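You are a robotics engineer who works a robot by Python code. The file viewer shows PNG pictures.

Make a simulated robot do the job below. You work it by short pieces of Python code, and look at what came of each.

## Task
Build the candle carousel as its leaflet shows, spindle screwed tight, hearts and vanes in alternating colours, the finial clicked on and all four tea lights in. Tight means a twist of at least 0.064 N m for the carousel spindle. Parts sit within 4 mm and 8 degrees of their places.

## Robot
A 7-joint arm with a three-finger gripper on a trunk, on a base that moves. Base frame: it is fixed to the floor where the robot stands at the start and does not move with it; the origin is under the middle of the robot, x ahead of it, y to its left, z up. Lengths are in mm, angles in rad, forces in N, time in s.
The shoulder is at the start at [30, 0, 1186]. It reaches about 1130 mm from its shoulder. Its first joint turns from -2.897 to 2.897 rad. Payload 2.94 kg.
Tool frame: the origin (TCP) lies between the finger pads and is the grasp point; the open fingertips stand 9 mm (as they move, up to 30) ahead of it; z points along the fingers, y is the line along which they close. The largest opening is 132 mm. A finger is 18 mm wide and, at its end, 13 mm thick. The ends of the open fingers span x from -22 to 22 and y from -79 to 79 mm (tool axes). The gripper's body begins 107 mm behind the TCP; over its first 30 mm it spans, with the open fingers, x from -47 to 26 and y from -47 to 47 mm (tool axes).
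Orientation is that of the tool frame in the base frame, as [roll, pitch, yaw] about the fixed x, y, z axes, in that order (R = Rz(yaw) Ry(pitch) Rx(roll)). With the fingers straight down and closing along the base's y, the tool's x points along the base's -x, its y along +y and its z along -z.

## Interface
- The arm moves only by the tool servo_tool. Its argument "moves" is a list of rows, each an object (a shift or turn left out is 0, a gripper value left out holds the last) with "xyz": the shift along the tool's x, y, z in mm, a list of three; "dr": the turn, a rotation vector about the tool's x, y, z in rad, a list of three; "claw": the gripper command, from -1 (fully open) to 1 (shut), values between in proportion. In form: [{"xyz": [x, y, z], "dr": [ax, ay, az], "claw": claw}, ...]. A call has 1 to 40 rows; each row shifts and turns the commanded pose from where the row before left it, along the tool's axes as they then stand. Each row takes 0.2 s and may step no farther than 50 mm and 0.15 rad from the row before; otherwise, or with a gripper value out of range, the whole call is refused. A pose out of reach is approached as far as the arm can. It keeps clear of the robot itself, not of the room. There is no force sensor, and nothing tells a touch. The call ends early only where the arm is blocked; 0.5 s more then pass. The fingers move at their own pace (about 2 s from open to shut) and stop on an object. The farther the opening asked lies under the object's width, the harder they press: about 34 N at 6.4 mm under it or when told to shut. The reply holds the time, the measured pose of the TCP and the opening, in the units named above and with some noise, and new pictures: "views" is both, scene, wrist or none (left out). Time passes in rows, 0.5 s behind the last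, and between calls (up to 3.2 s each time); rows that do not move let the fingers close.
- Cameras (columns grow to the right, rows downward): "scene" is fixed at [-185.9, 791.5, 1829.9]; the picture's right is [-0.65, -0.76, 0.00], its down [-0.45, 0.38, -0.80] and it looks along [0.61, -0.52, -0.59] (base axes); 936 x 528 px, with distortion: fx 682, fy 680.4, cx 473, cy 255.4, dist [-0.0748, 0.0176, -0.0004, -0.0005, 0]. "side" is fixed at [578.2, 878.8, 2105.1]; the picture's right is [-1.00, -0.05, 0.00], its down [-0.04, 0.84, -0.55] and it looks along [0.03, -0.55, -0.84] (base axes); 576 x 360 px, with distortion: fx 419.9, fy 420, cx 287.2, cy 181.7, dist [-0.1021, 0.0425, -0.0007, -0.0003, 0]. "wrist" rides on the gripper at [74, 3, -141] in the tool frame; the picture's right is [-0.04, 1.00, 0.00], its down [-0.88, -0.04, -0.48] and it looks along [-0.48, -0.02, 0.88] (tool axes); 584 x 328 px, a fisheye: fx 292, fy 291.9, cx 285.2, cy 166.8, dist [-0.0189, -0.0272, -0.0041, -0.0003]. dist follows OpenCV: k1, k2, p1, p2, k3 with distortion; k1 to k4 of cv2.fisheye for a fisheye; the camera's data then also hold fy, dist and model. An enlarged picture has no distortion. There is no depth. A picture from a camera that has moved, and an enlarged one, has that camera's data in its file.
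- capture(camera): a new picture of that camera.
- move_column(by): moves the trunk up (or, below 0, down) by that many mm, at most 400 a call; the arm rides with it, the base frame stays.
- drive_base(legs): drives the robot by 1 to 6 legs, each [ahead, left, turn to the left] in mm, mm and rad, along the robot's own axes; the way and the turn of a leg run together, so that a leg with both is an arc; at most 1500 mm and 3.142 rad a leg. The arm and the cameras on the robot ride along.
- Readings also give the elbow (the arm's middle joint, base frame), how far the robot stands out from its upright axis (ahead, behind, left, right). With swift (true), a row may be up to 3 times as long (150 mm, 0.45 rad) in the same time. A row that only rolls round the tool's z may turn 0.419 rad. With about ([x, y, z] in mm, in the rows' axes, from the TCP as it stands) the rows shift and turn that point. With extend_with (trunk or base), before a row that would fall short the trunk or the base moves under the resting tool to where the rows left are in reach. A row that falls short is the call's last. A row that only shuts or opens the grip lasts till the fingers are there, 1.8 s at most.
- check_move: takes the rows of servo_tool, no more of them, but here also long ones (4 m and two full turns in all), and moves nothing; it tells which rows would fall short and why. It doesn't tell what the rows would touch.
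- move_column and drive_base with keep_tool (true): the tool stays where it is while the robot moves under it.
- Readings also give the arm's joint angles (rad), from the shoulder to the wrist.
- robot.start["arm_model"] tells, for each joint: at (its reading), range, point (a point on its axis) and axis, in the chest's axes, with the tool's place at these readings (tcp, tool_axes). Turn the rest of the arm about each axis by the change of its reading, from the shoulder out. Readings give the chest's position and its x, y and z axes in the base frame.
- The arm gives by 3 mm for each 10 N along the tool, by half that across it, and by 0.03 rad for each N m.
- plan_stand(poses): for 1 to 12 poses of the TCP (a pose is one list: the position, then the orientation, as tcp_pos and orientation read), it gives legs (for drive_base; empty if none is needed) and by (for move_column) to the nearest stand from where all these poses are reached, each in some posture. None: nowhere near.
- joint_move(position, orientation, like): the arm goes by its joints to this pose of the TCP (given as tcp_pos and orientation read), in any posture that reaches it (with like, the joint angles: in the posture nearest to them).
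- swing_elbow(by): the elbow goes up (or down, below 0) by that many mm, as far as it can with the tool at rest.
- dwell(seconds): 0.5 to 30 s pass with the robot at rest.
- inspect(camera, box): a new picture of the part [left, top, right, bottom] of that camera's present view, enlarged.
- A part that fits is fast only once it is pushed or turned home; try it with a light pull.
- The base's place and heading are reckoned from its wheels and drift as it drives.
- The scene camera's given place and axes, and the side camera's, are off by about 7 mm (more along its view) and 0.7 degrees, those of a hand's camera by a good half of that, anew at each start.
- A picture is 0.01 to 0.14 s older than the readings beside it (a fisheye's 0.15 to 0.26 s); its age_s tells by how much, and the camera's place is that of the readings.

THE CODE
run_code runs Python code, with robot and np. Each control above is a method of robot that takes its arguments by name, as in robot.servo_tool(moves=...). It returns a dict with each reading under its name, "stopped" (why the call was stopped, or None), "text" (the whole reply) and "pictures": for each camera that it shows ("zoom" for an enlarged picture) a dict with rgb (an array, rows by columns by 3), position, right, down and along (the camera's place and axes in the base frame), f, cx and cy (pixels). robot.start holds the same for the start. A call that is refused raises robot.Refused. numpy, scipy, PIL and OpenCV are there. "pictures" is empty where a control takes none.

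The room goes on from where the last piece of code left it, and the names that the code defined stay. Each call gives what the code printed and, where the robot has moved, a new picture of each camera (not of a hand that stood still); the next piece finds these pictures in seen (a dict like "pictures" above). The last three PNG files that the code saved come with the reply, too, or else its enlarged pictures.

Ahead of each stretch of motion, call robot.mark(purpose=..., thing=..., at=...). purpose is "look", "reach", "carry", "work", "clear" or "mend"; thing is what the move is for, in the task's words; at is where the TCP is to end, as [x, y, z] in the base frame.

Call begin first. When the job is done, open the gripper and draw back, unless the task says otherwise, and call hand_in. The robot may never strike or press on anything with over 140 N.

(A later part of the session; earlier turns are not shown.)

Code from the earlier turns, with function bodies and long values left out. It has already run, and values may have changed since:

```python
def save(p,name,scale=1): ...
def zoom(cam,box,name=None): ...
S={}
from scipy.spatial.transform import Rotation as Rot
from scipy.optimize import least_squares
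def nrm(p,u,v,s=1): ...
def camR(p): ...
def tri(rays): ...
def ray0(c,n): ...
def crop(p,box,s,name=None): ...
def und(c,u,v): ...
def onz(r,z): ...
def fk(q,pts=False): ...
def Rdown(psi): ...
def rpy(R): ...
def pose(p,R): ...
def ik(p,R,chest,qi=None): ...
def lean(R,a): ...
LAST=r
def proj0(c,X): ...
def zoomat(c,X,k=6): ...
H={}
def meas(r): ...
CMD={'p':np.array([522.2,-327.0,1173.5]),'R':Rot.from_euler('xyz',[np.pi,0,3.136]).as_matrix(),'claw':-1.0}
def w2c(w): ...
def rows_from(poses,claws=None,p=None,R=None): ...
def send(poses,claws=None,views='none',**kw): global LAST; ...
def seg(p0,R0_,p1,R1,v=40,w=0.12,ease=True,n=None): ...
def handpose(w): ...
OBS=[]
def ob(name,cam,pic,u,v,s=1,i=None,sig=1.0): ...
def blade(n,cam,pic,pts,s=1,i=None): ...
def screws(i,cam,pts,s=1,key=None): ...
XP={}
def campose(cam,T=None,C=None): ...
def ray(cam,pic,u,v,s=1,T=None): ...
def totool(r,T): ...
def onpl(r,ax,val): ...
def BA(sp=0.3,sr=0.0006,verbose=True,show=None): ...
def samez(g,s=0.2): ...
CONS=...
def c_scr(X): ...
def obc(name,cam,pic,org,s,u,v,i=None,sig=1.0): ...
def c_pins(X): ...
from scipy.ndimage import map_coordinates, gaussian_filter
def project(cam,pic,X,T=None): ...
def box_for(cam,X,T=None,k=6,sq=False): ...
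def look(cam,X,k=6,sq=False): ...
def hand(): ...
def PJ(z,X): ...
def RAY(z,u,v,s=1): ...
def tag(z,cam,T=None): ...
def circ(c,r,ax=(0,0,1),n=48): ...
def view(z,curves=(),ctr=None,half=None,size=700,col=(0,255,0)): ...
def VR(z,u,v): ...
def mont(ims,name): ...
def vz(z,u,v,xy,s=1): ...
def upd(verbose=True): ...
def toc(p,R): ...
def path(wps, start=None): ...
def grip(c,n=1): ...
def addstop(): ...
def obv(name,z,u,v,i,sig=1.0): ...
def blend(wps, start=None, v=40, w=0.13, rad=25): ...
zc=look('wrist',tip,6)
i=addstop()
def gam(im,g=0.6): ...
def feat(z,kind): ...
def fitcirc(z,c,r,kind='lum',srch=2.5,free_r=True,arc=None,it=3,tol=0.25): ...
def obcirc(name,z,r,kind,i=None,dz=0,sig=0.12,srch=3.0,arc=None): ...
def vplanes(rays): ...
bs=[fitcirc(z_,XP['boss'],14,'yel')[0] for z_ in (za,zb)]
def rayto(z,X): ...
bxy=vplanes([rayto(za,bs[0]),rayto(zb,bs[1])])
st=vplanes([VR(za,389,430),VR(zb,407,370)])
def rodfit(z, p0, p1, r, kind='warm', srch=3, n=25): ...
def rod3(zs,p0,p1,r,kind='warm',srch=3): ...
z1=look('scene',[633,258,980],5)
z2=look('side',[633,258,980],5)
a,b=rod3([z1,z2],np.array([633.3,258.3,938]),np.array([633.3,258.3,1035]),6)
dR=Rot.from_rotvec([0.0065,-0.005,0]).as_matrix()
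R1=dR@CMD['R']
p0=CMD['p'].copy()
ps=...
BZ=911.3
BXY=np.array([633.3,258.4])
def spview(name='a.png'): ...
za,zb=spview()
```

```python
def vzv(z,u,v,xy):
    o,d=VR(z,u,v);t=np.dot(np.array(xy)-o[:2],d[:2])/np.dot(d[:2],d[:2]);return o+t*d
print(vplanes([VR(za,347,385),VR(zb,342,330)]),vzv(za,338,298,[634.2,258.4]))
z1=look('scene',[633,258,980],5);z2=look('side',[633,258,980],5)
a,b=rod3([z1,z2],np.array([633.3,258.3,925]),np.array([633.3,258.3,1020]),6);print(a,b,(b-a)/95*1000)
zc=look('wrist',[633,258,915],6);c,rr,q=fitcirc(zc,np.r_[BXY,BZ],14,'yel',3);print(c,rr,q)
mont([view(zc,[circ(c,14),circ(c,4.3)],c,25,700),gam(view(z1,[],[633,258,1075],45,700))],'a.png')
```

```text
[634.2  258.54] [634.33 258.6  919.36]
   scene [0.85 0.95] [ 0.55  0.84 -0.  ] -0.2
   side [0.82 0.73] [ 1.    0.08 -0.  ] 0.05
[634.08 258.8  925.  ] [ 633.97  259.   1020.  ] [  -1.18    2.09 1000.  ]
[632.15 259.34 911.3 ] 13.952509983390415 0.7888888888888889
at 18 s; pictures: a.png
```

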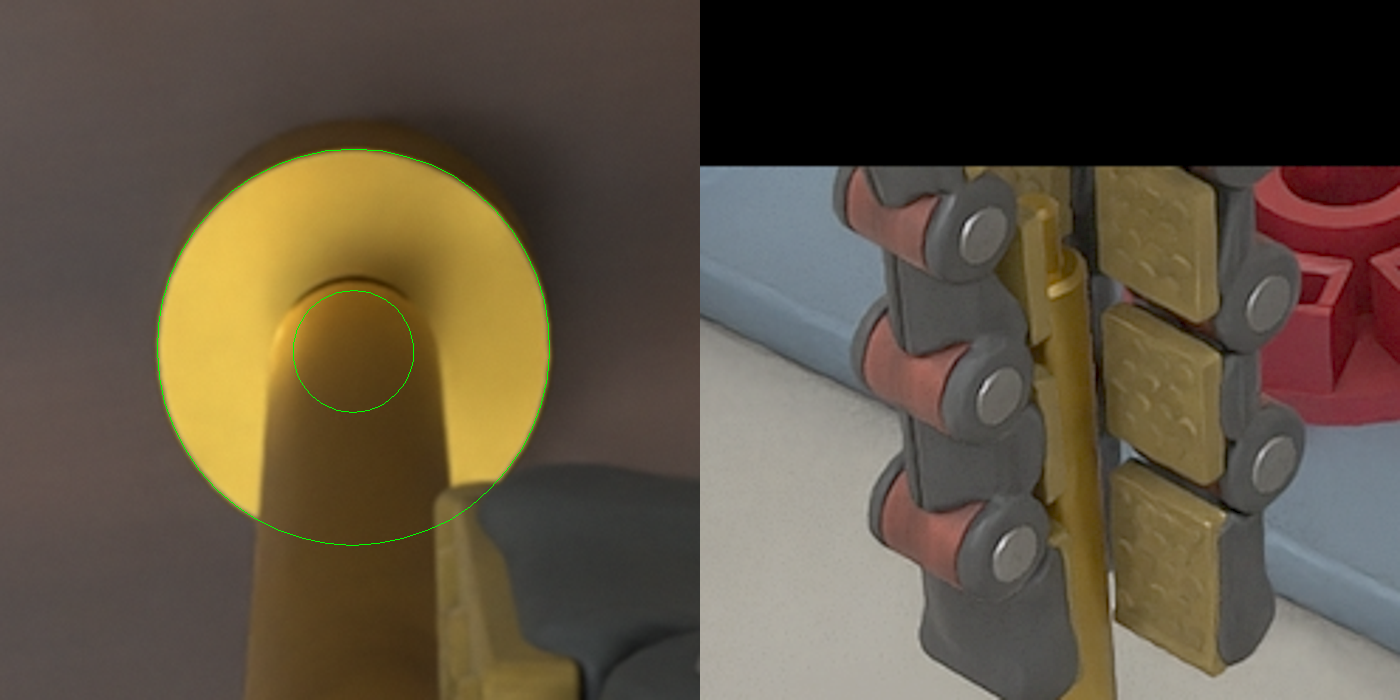

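```python
robot.mark(purpose='work',thing='carousel spindle',at=[633,259,1050])
AX=np.array([0,0.76,0])
def turn(ang,dz,step=0.15,shift=(0,0,0)):
    n=int(np.ceil(abs(ang)/step));a0=CMD['p']+CMD['R']@AX;out=[]
    for k in range(1,n+1):
        R=CMD['R']@Rot.from_rotvec([0,0,ang*k/n]).as_matrix();out.append((a0+np.array(shift)*min(1,k/2)+[0,0,-dz*k/n]-R@AX,R))
    return out
def rings(z=None):
    z=look('scene',[633,258,906],5) if z is None else z;out=[]
    for n in ['r2','r3','r4']:
        c,rr,q=fitcirc(z,RG[n],23.45,'yel',4,free_r=False);out.append(c)
        if q>0.5: RG[n]=c
    ctr=(RG['r2']+RG['r4'])/2;d=RG['r4']-RG['r2'];print('  base centre',ctr[:2],'yaw',round(np.degrees(np.arctan2(d[1],d[0])),2),np.degrees(np.arctan2(*(RG['r3']-ctr)[1::-1])).round(2));return z
RG={n:XP[n].copy() for n in ['r1','r2','r3','r4']}
rings()
p0=CMD['p']+[-0.8,-0.4,-1.0]
send([(p0,CMD['R'])]);send(turn(2.0,1.0));T=upd()
rings();za,zb=spview()
```

```text
base centre [633.6  258.38] yaw 60.06 150.13
t 18.4 cmd [ 632.77  259.05 1053.  ] err [0.43 1.25 3.4 ] rot err mrad [ 0.22 -0.92 -0.52] w 10.2 q [-0.52  0.12  0.45  1.75  0.01  0.82 -2.81]  
t 21.6 cmd [ 633.64  258.11 1052.  ] err [1.36 2.19 2.1 ] rot err mrad [-3.45  4.82 -0.52] w 10.2 q [-0.52  0.13  0.45  1.73  0.01  0.82 -0.81]  
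  hand [ 634.25  260.07 1052.62] off [0.62 1.96 0.62] rot off [-3.7   4.04 -0.91] tilt [0.97 2.79]
  base centre [633.61 258.19] yaw 60.08 150.12
at 22 s; pictures: scene, wrist, side, a.png
```

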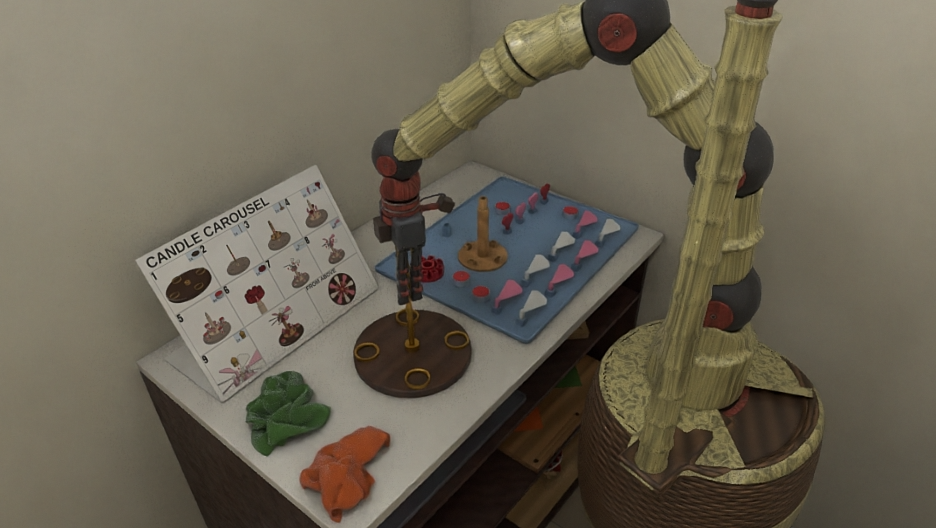

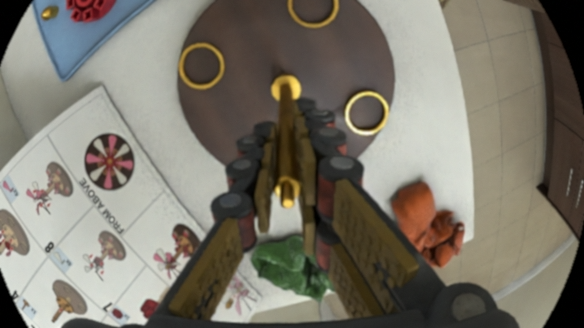

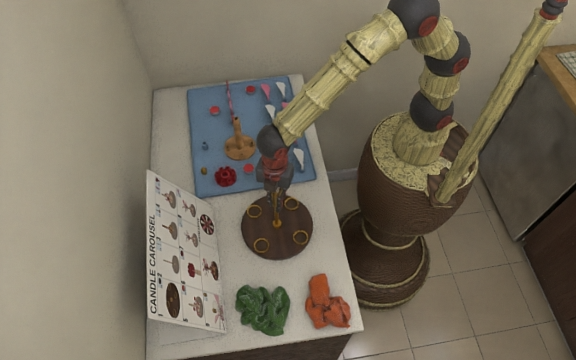

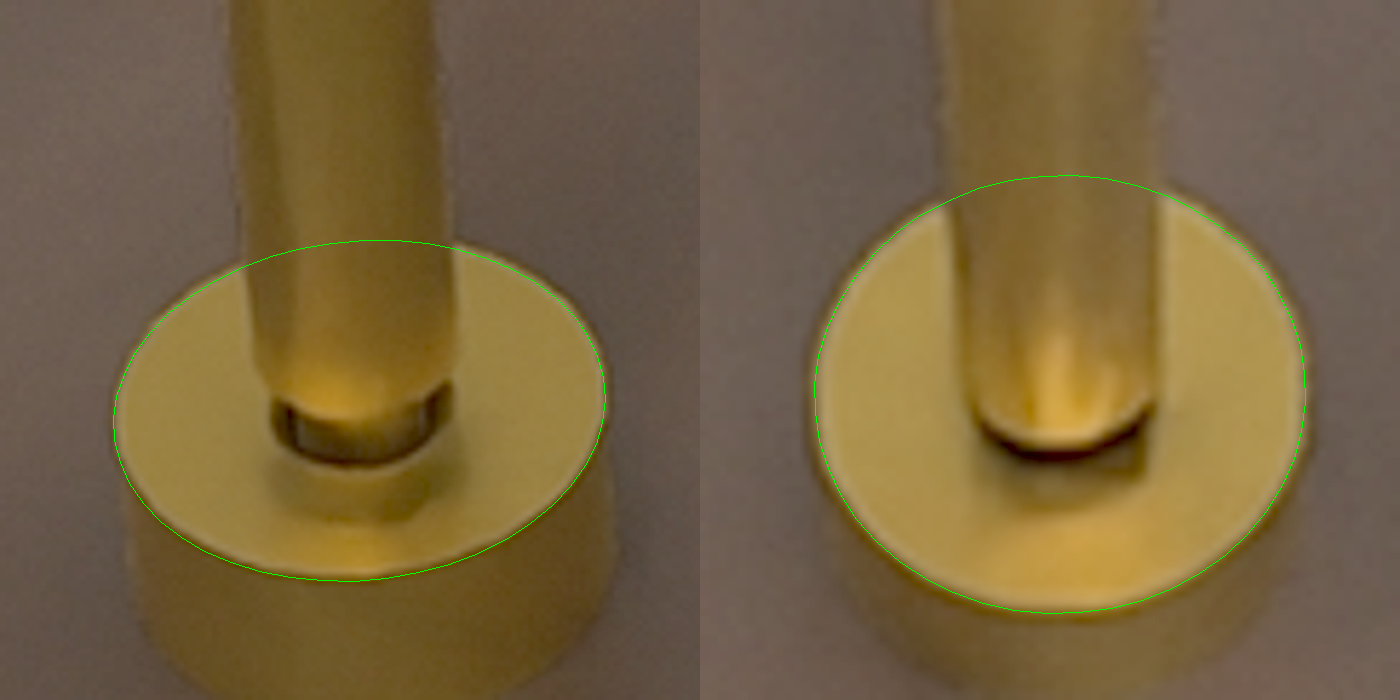

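```python
send(turn(1.85,2.2));T=upd()
rings();za,zb=spview()
```

```text
t 24.5 cmd [ 632.51  257.65 1049.79] err [1.29 1.25 4.91] rot err mrad [-6.3   0.25 -4.73] w 10.2 q [-0.52  0.12  0.46  1.73 -0.    0.82  1.06]  
  hand [ 634.05  258.54 1054.38] off [1.54 0.9  4.59] rot off [-6.13  0.4  -5.35] tilt [4.61 0.35]
  base centre [633.59 258.17] yaw 60.06 150.11
at 24 s; pictures: scene, wrist, side, a.png
```

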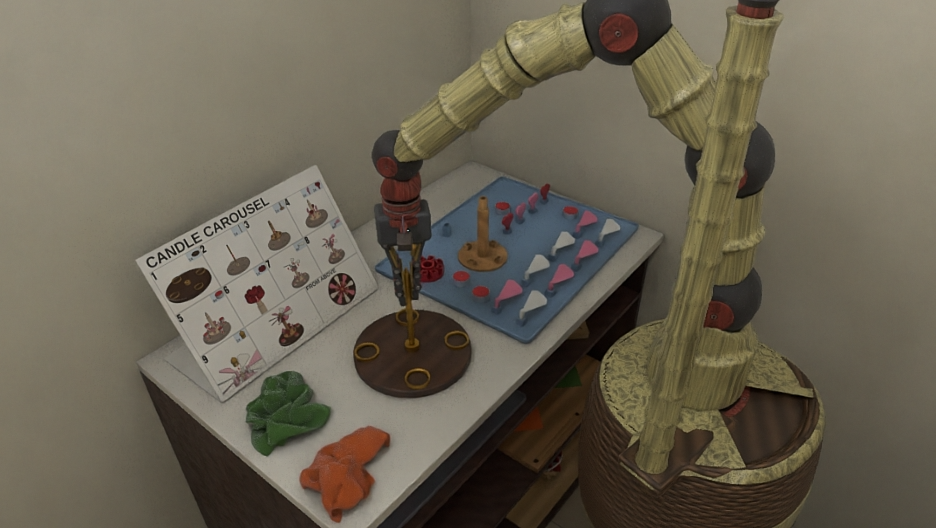

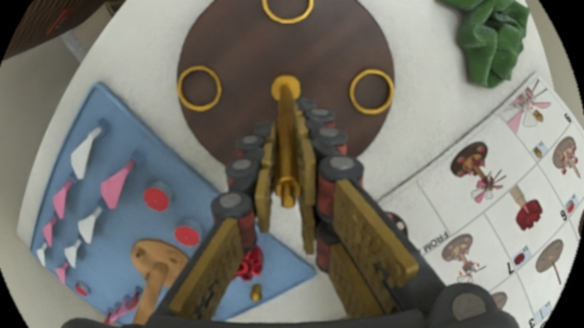

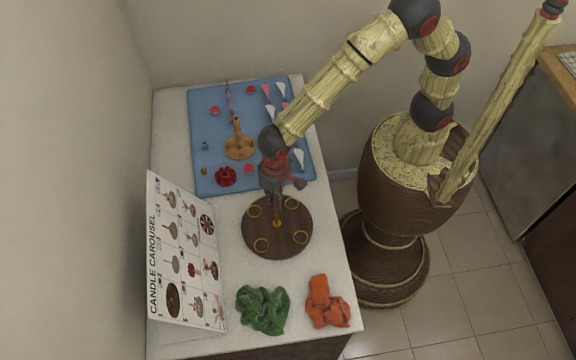

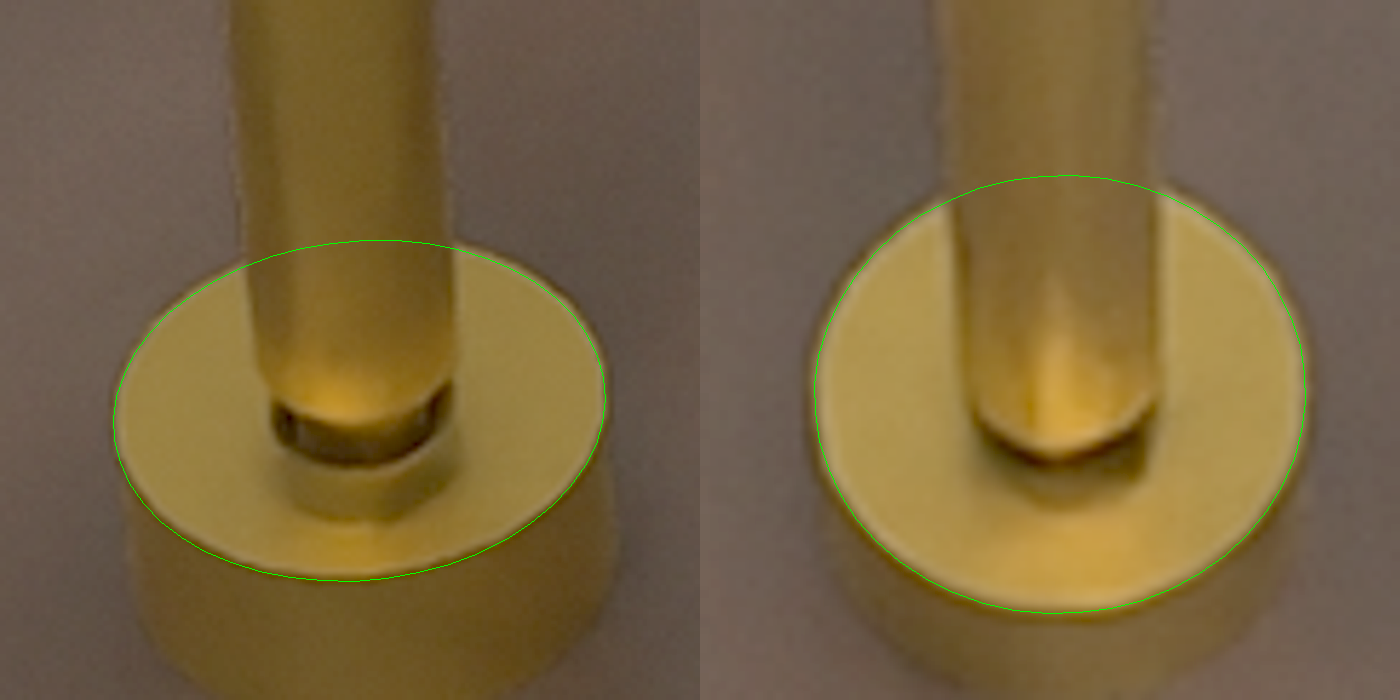

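```python
def gap(za):
    g=feat(za,'yel');c,R=campose('scene');d=c[:2]-BXY;d/=np.linalg.norm(d);zs=np.arange(BZ-1,BZ+9,0.05);out=[]
    for a in (-0.3,0,0.3):
        u=np.array([d[0]*np.cos(a)-d[1]*np.sin(a),d[0]*np.sin(a)+d[1]*np.cos(a)])
        P=np.c_[np.tile(BXY+5.2*u,(len(zs),1)),zs];q=PJ(za,P);v=map_coordinates(g,[q[:,1],q[:,0]],order=3);dv=np.gradient(v);out.append(zs[dv.argmax()]-BZ)
    return np.round(out,2)
print(gap(za))
send(turn(1.85,0.0));T=upd()
rings();za,zb=spview();print(gap(za))
```

```text
[3.9 3.8 3.8]
t 27.5 cmd [ 632.38  258.85 1049.8 ] err [0.32 1.45 2.8 ] rot err mrad [-5.55  3.14 -1.72] w 10.2 q [-0.52  0.13  0.44  1.74  0.    0.82  2.9 ]  
  hand [ 631.62  259.01 1053.85] off [-0.75  0.16  4.05] rot off [-6.02  2.67 -0.74] tilt [2.34 0.48]
  base centre [633.6  258.17] yaw 60.07 150.14
[3.7 3.6 3.4]
at 27 s; pictures: scene, wrist, side, a.png
```

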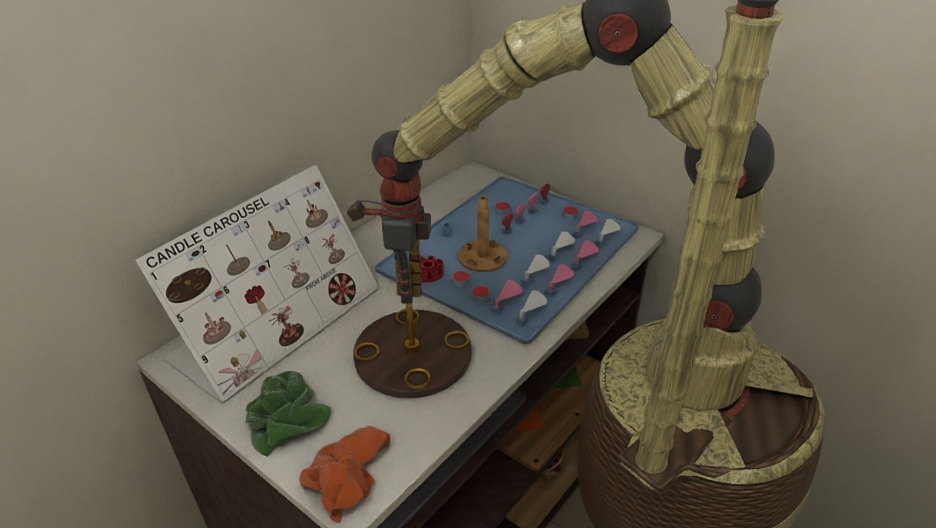

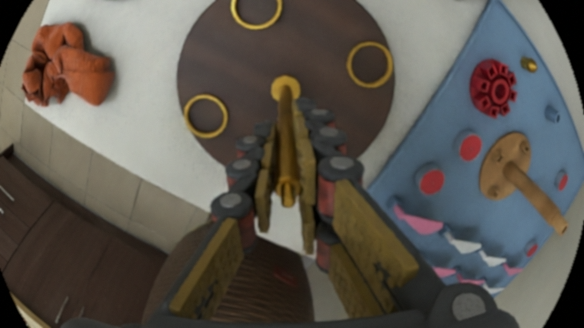

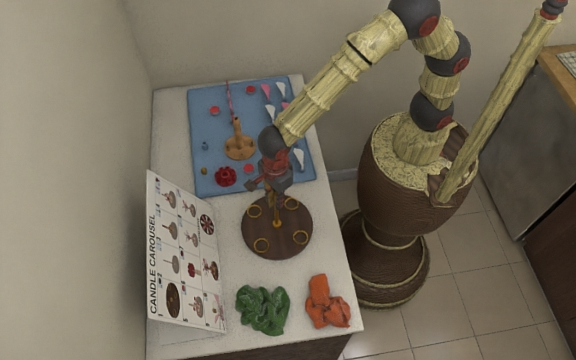

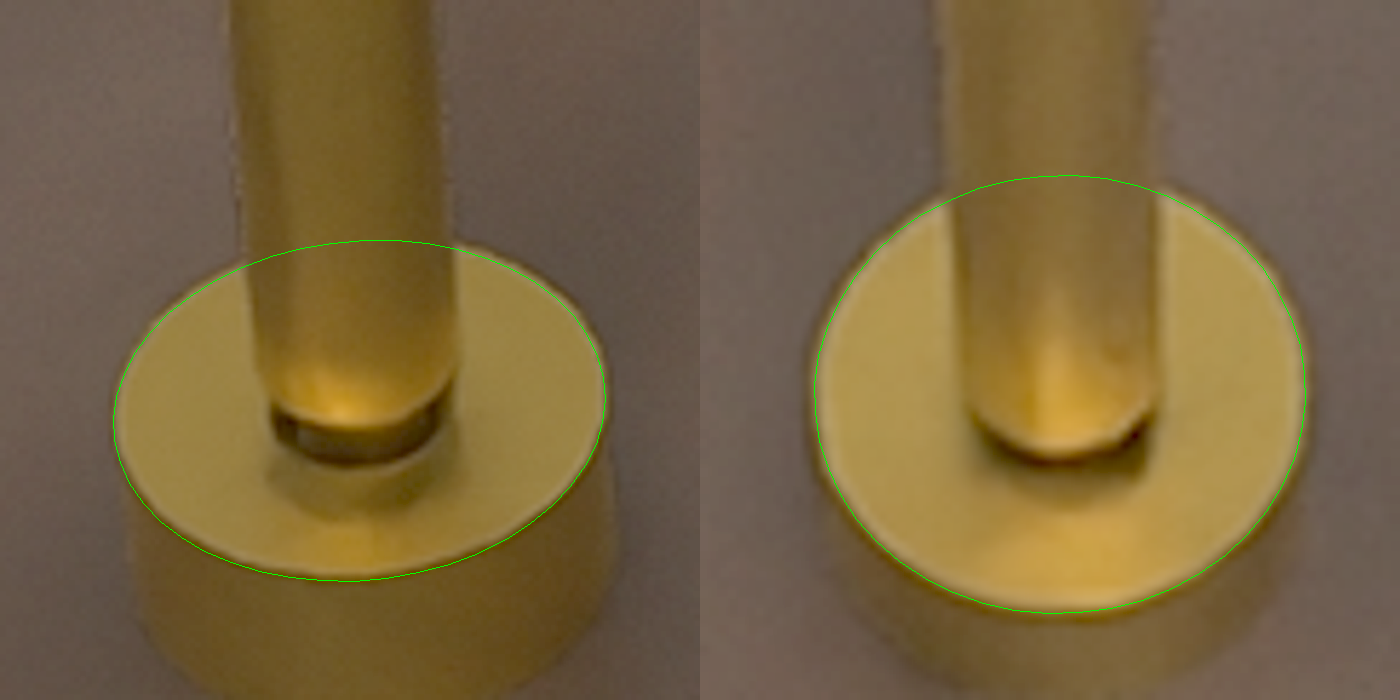

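```python
def roll(ang,step=0.4,claws=None,pre=(),post=()):
    global LAST
    n=int(np.ceil(abs(ang)/step))+1;ws=np.ones(n);ws[0]=ws[-1]=0.5;ws*=ang/ws.sum()
    rows=list(pre)+[{'dr':[0,0,float(a)]} for a in ws]+list(post)
    r=robot.servo_tool(moves=rows,about=[float(v) for v in AX],views='none');LAST=r
    a0=CMD['p']+CMD['R']@AX
    for row in rows:
        a0=a0+CMD['R']@np.array(row.get('xyz',[0,0,0]));CMD['R']=CMD['R']@Rot.from_rotvec(row.get('dr',[0,0,0])).as_matrix()
        if 'claw' in row: CMD['claw']=row['claw']
    CMD['p']=a0-CMD['R']@AX;p,R=meas(r)
    print('t',r['time_s'],'err',p-CMD['p'],'rot err',1000*Rot.from_matrix(R@CMD['R'].T).as_rotvec(),'w',r['gripper_width'],'q7',r['joint angles'][6],r['stopped'] or '')
    if r['stopped']: print(r['text']);raise RuntimeError
    return r
roll(-5.78,pre=[{'claw':w2c(24)},{'xyz':[0,0,-2.0]}])
T=upd();za,zb=spview();print(gap(za))
z1=look('scene',[633,258,1040],5);z2=look('side',[633,258,980],5)
a,b=rod3([z1,z2],np.array([633.3,258.3,985]),np.array([633.3,258.3,1020]),6);print(a,b)
zc=look('wrist',[633,258,1050],4)
mont([view(zc,[],size=700),gam(view(z1,[],[633,258,1075],45,700))],'b.png')
```

```text
t 32.2 err [-0.2   1.48  1.4 ] rot err [-2.78  4.93  5.48] w 24.4 q7 -2.889 
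  hand [ 632.11  258.77 1053.12] off [-0.58 -0.25  1.32] rot off [-3.21  4.55  3.77] tilt [0.43 3.3 ]
[3.8  3.7  3.35]
   scene [0.19 0.45] [ 0.55  0.84 -0.  ] -0.3
   side [ 0.73 -0.58] [ 1.    0.08 -0.  ] 0.25
[634.05 258.04 985.  ] [ 632.63  259.28 1020.  ]
at 32 s; pictures: scene, wrist, side, a.png, b.png
```

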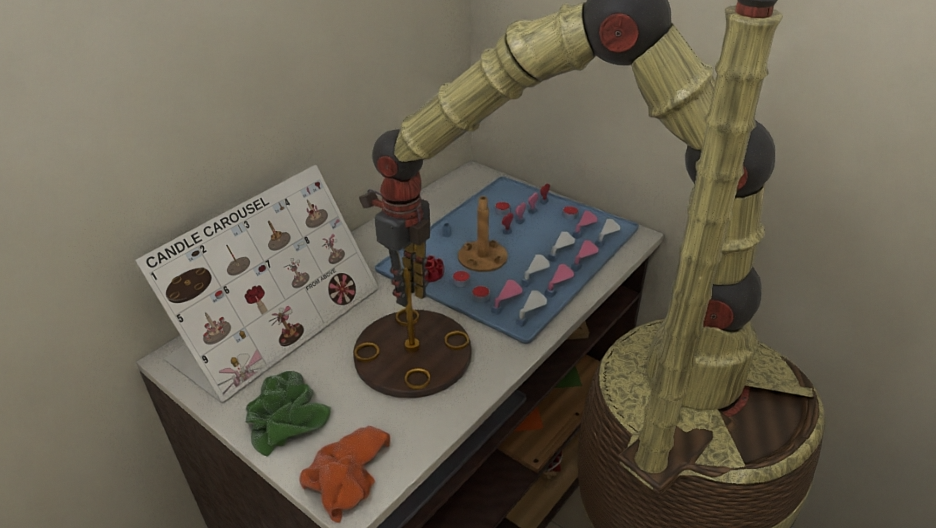

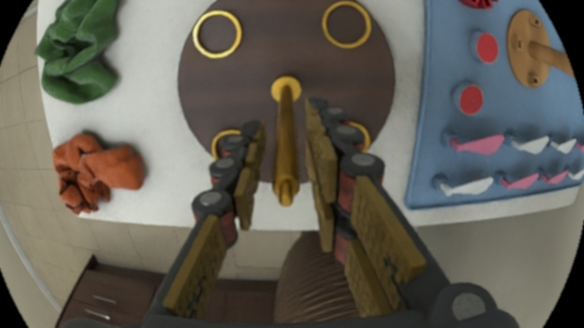

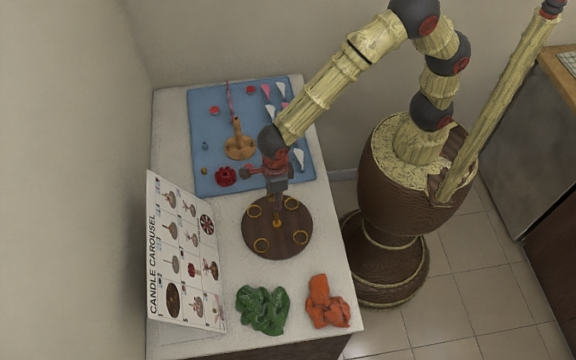

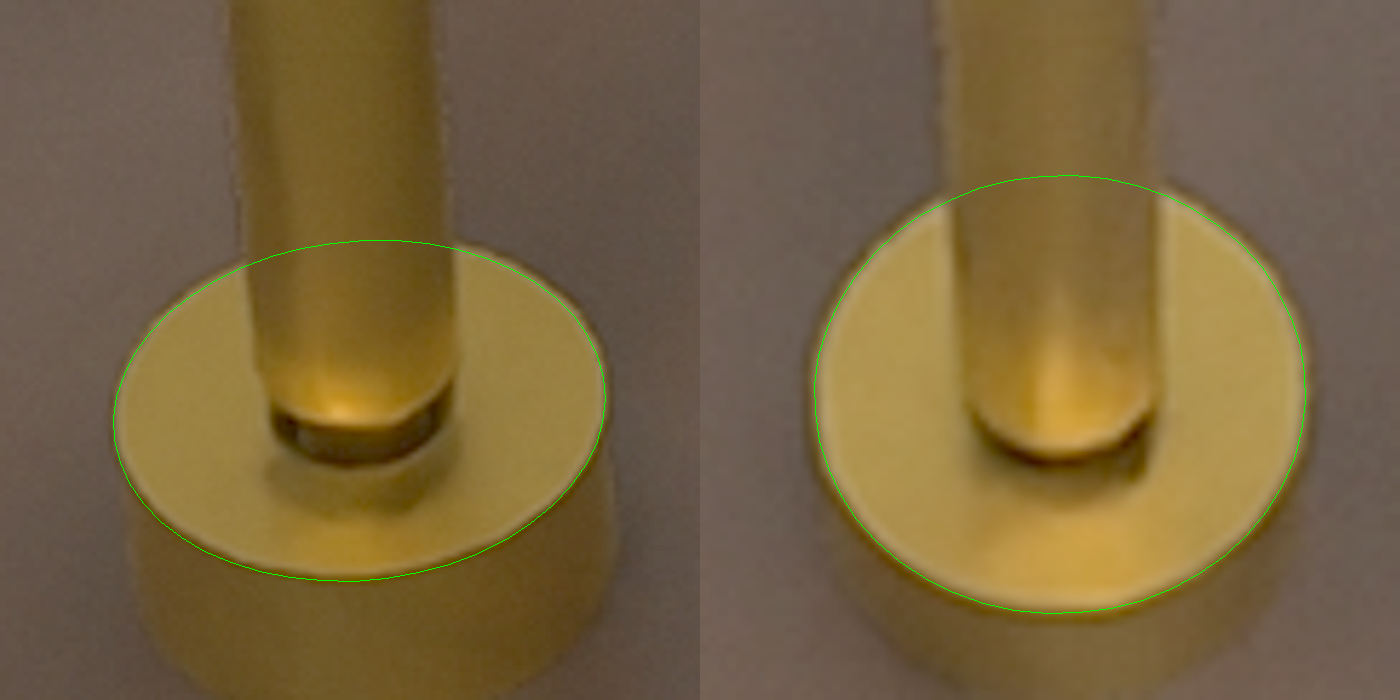

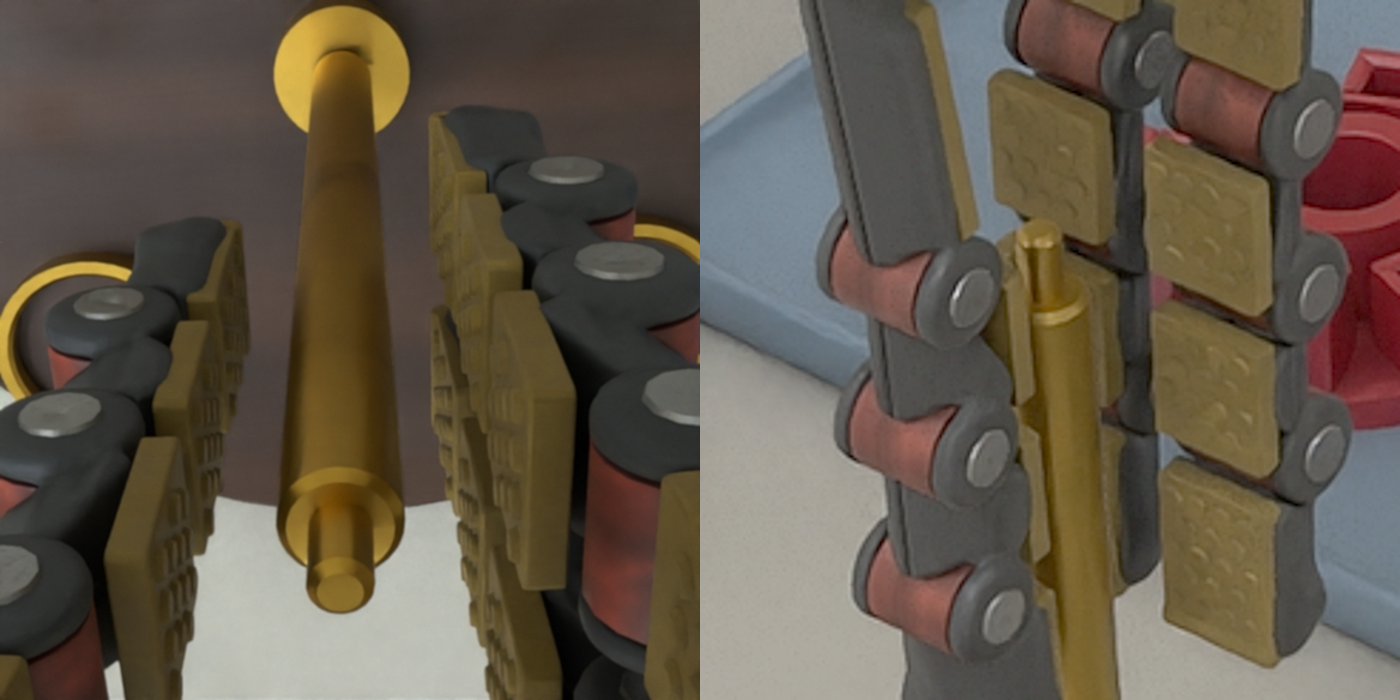

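```python
def byaw():
    rings();d=RG['r4']-RG['r2'];return np.degrees(np.arctan2(d[1],d[0]))
roll(2.9,0.33,pre=[{'claw':1.0},{'xyz':[0,0,1.8]}]);y=byaw();za,zb=spview();print(gap(za))
if abs(y-60.07)<0.5:
    roll(2.88,0.33);y=byaw();za,zb=spview();print(gap(za))
```

```text
t 35.6 err [1.34 1.17 2.01] rot err [-3.6   0.88  4.46] w 10.2 q7 0.012 
  base centre [633.61 258.13] yaw 60.07 150.13
[3.1  3.05 2.9 ]
t 37.9 err [0.12 0.65 2.2 ] rot err [-2.63  1.78 -1.72] w 10.2 q7 2.899 
  base centre [633.61 258.13] yaw 60.06 150.12
[2.55 2.55 2.45]
at 38 s; pictures: scene, wrist, side, a.png
```

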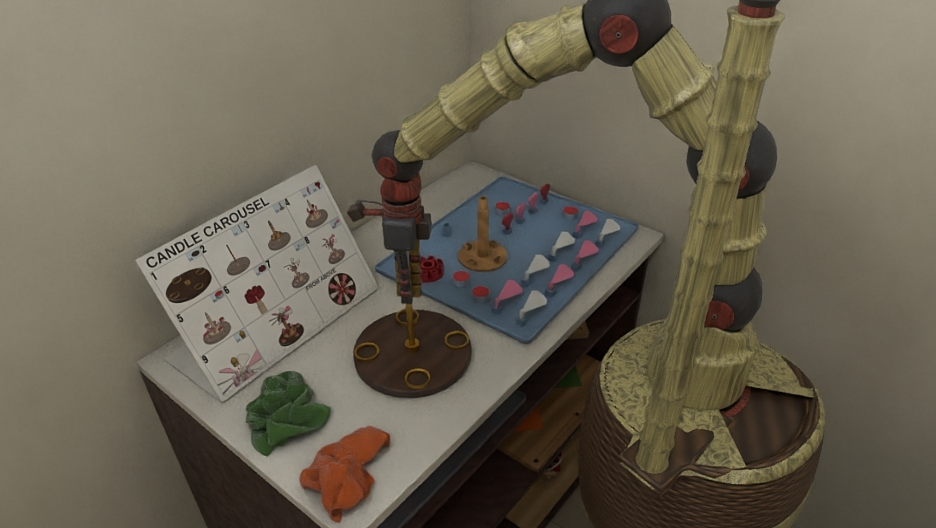

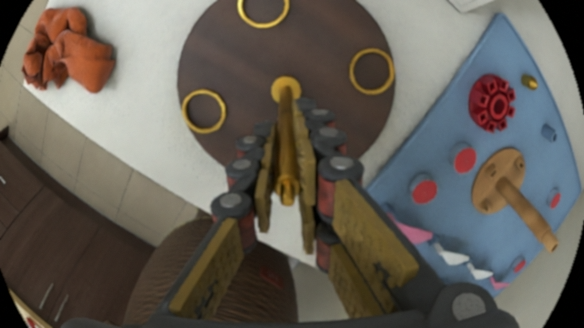

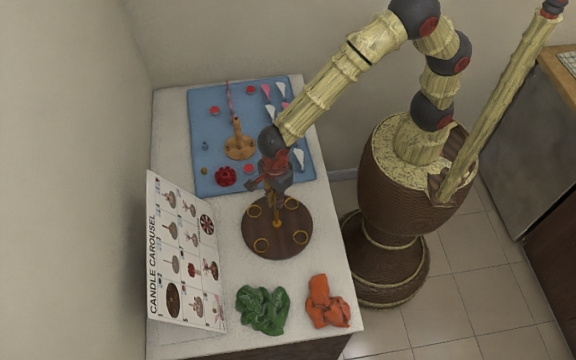

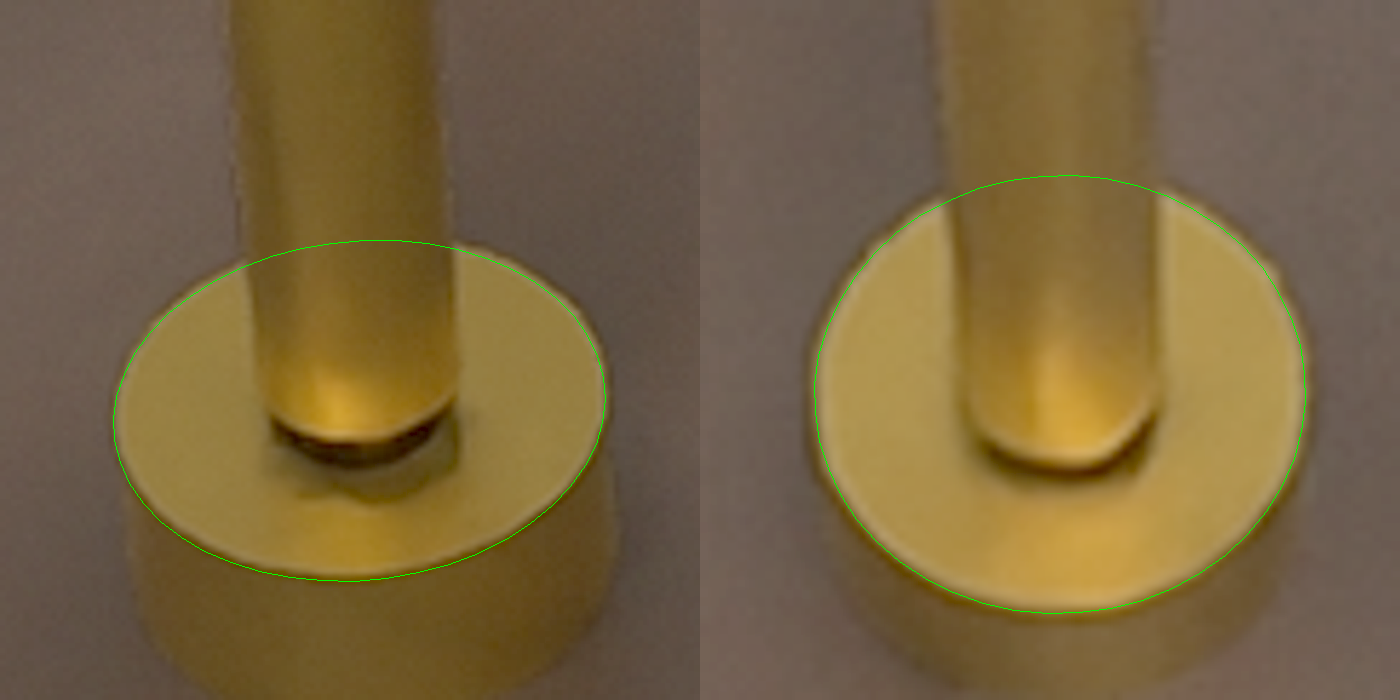

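```python
roll(-5.78,pre=[{'claw':w2c(24)},{'xyz':[0,0,-1.2]}],post=[{'claw':1.0}])
for k,a in enumerate([2.9,1.5,1.38]):
    roll(a,0.33,pre=[{'xyz':[0,0,1.8]}] if k==0 else []);y=byaw();za,zb=spview();print(gap(za))
    if abs(y-60.07)>0.5: break
```

```text
t 43.4 err [0.2  0.57 0.9 ] rot err [0.59 7.88 1.49] w 10.2 q7 -2.894 
t 46.0 err [1.04 1.17 1.81] rot err [3.1  1.11 5.5 ] w 10.2 q7 0.002 
  base centre [633.64 258.09] yaw 60.07 150.13
[2.1  1.95 2.05]
t 47.5 err [2.14 1.01 1.51] rot err [-2.12 -0.03  3.27] w 10.2 q7 1.511 
  base centre [633.63 258.07] yaw 60.06 150.12
[1.65 1.7  1.7 ]
t 49.1 err [0.32 1.45 1.1 ] rot err [-0.7  -0.53  8.28] w 10.2 q7 2.887 
  base centre [633.65 258.04] yaw 60.06 150.12
[1.55 1.6  1.55]
at 49 s; pictures: scene, wrist, side, a.png
```

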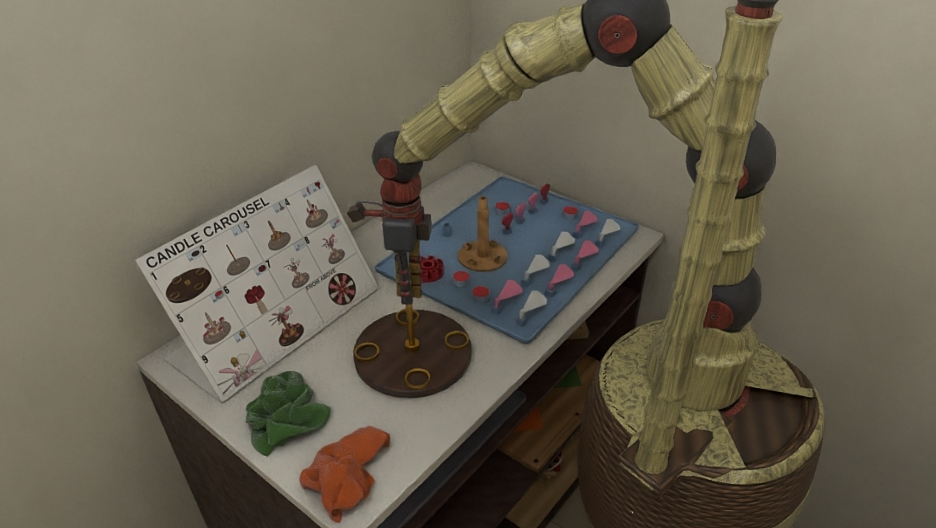

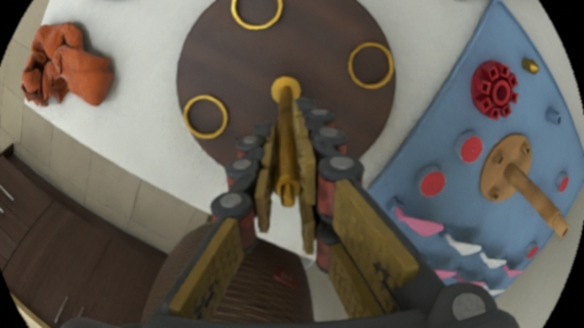

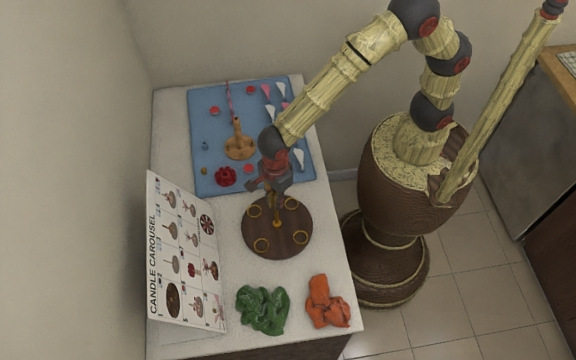

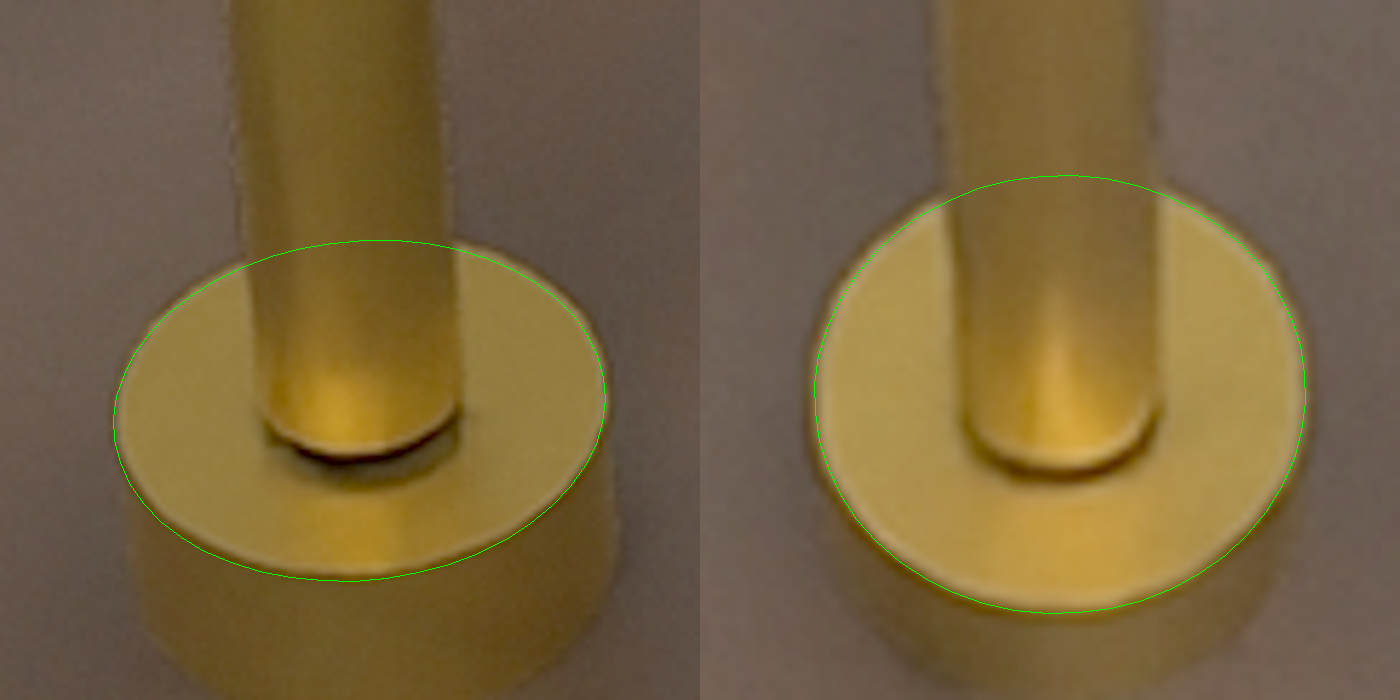

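```python
roll(-5.78,pre=[{'claw':w2c(24)},{'xyz':[0,0,-1.0]}],post=[{'claw':1.0}])
ims=[]
for k,a in enumerate([3.0,0.8,0.7,0.65,0.63]):
    roll(a,0.33,pre=[{'xyz':[0,0,1.8]}] if k==0 else []);y=byaw();za,zb=spview();print(gap(za));ims.append(gam(view(za,[],np.r_[BXY,BZ],9,360),.55))
    if abs(y-60.07)>0.5: break
mont(ims,'b.png')
```

```text
t 54.4 err [-0.31  1.17  0.  ] rot err [2.61 0.14 4.5 ] w 10.6 q7 -2.887 
t 57.2 err [0.4  1.39 1.51] rot err [2.81 2.4  4.5 ] w 9.8 q7 0.101 
  base centre [633.7  257.99] yaw 60.07 150.12
[1.  0.8 0.9]
t 58.4 err [1.89 1.29 1.31] rot err [-1.09 -1.66  1.29] w 9.8 q7 0.915 
  base centre [633.72 257.96] yaw 60.06 150.13
[0.9  0.75 0.8 ]
t 59.6 err [1.87 1.33 1.21] rot err [-1.76  2.24  5.28] w 9.8 q7 1.613 
  base centre [633.72 257.97] yaw 60.07 150.12
[0.75 0.7  0.75]
t 60.5 err [0.04 0.65 1.91] rot err [-4.43  5.22  1.29] w 9.8 q7 2.269 
  base centre [633.73 257.96] yaw 60.06 150.12
[0.65 0.65 0.7 ]
t 61.6 err [-0.18  0.64  1.7 ] rot err [-3.32  2.5  -0.72] w 9.8 q7 2.899 
  base centre [633.74 257.95] yaw 60.07 150.11
[0.6  0.55 0.55]
at 62 s; pictures: scene, wrist, side, a.png, b.png
```

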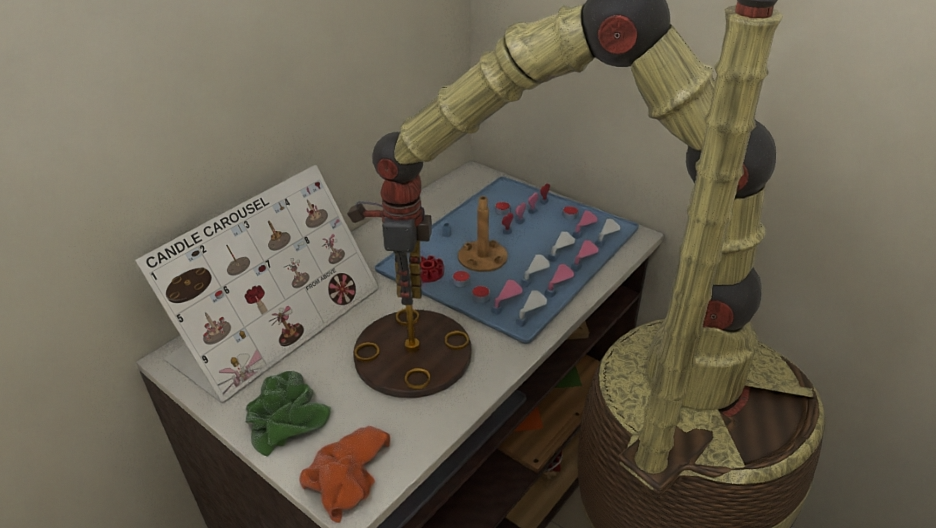

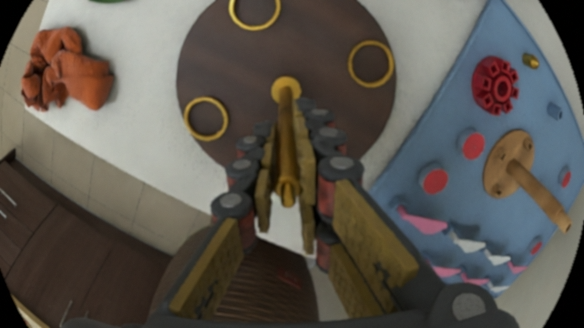

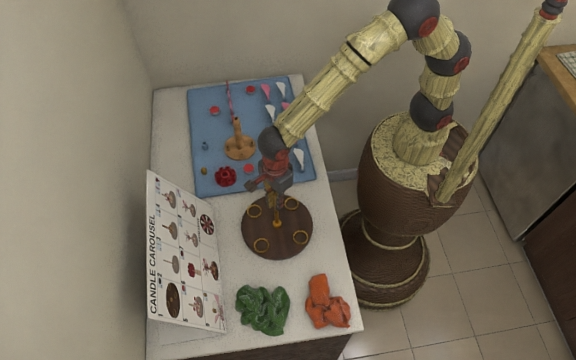

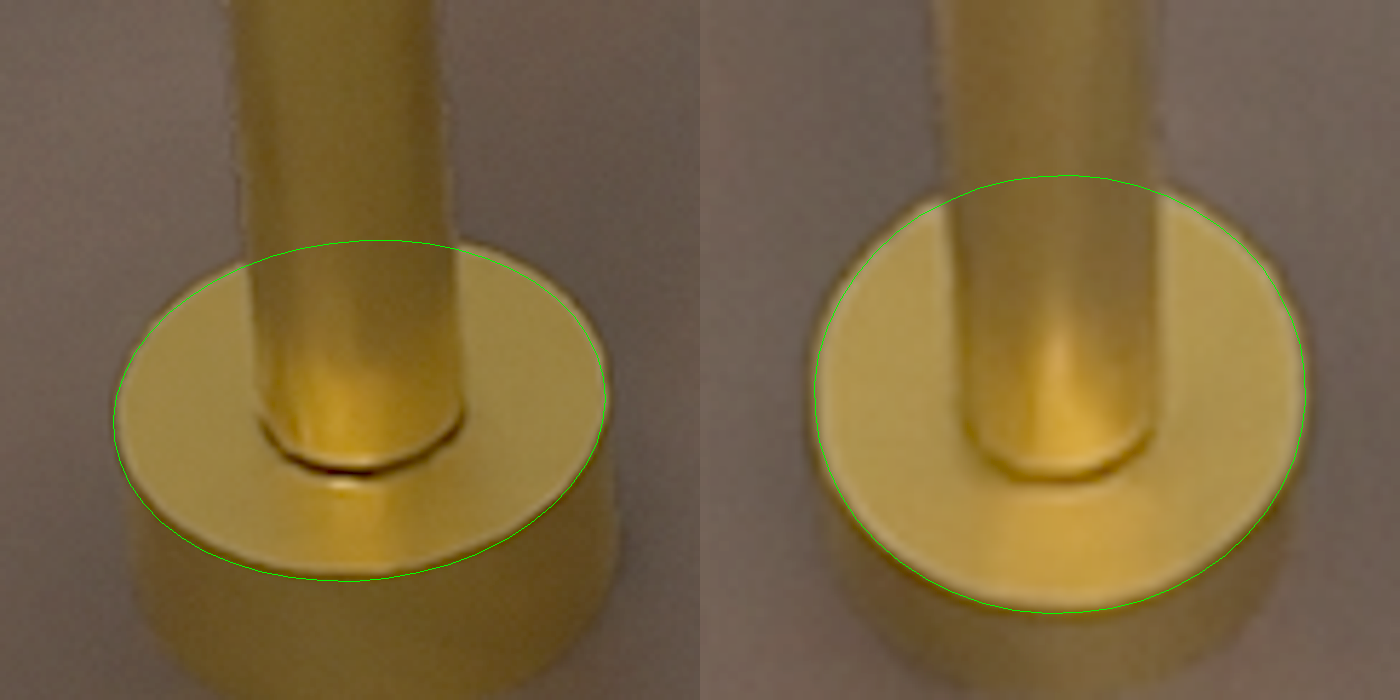

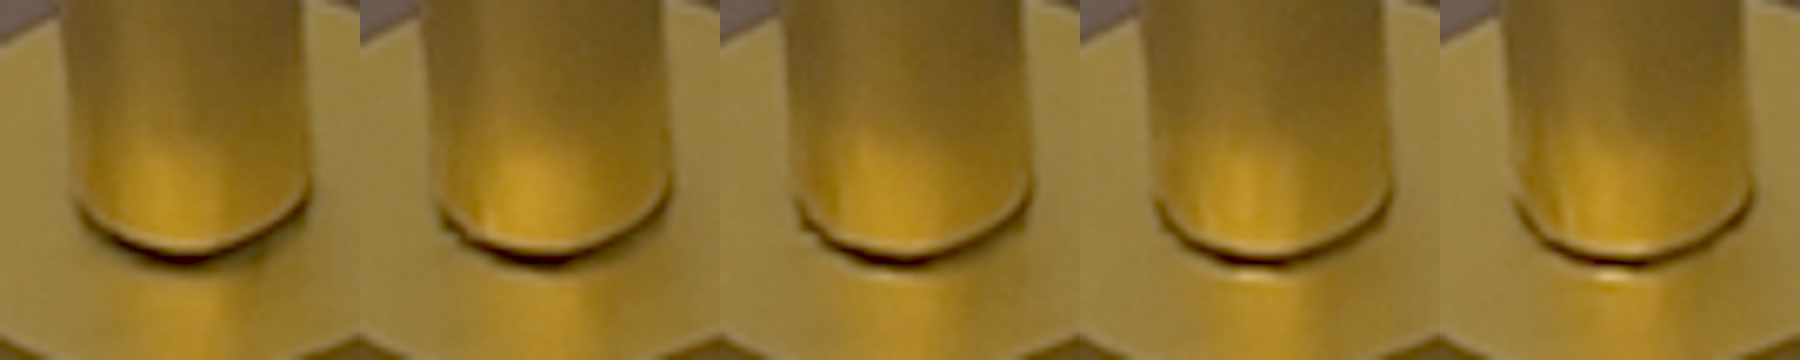

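```python
roll(-4.6,pre=[{'claw':w2c(24)},{'xyz':[0,0,-1.0]}],post=[{'claw':1.0}])
ims=[];ims2=[]
def pinpic():
    T=hand();c=np.r_[BXY,1086];z=look('wrist',c,8);return view(z,[],c,10,360)
for k,a in enumerate([0.6,0.5,0.5,0.5,0.5]):
    roll(a,0.25,pre=[{'xyz':[0,0,1.5]}] if k==0 else []);y=byaw();za,zb=spview();print(gap(za));ims.append(gam(view(za,[],np.r_[BXY,BZ],9,360),.55));ims2.append(pinpic())
    if abs(y-60.07)>0.5: break
mont(ims,'b.png');mont(ims2,'c.png')
```

```text
t 66.3 err [0.29 1.24 1.8 ] rot err [ 1.67 -0.86  4.45] w 9.8 q7 -1.709 
t 67.7 err [0.43 1.25 3.1 ] rot err [-1.25 -0.36 -3.55] w 9.8 q7 -1.101 
  base centre [633.73 257.95] yaw 60.06 150.12
[0.55 0.45 0.4 ]
t 68.6 err [1.51 0.12 2.4 ] rot err [-3.59 -0.43  2.45] w 9.8 q7 -0.607 
  base centre [633.72 257.95] yaw 60.06 150.12
[0.55 0.4  0.4 ]
t 69.5 err [1.35 0.11 2.31] rot err [-3.52 -0.24  2.46] w 9.8 q7 -0.105 
  base centre [633.74 257.94] yaw 60.06 150.11
[0.45 0.4  0.3 ]
t 70.4 err [0.   1.84 0.81] rot err [-3.58  2.32  1.47] w 9.8 q7 0.396 
  base centre [633.71 257.94] yaw 60.06 150.11
[0.55 0.4  0.3 ]
t 71.3 err [-0.12  1.89  0.71] rot err [-2.99  1.42  1.28] w 9.8 q7 0.894 
  base centre [633.73 257.94] yaw 60.06 150.12
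[0.35 0.4  0.25]
at 71 s; pictures: scene, wrist, side, a.png, b.png, c.png
```

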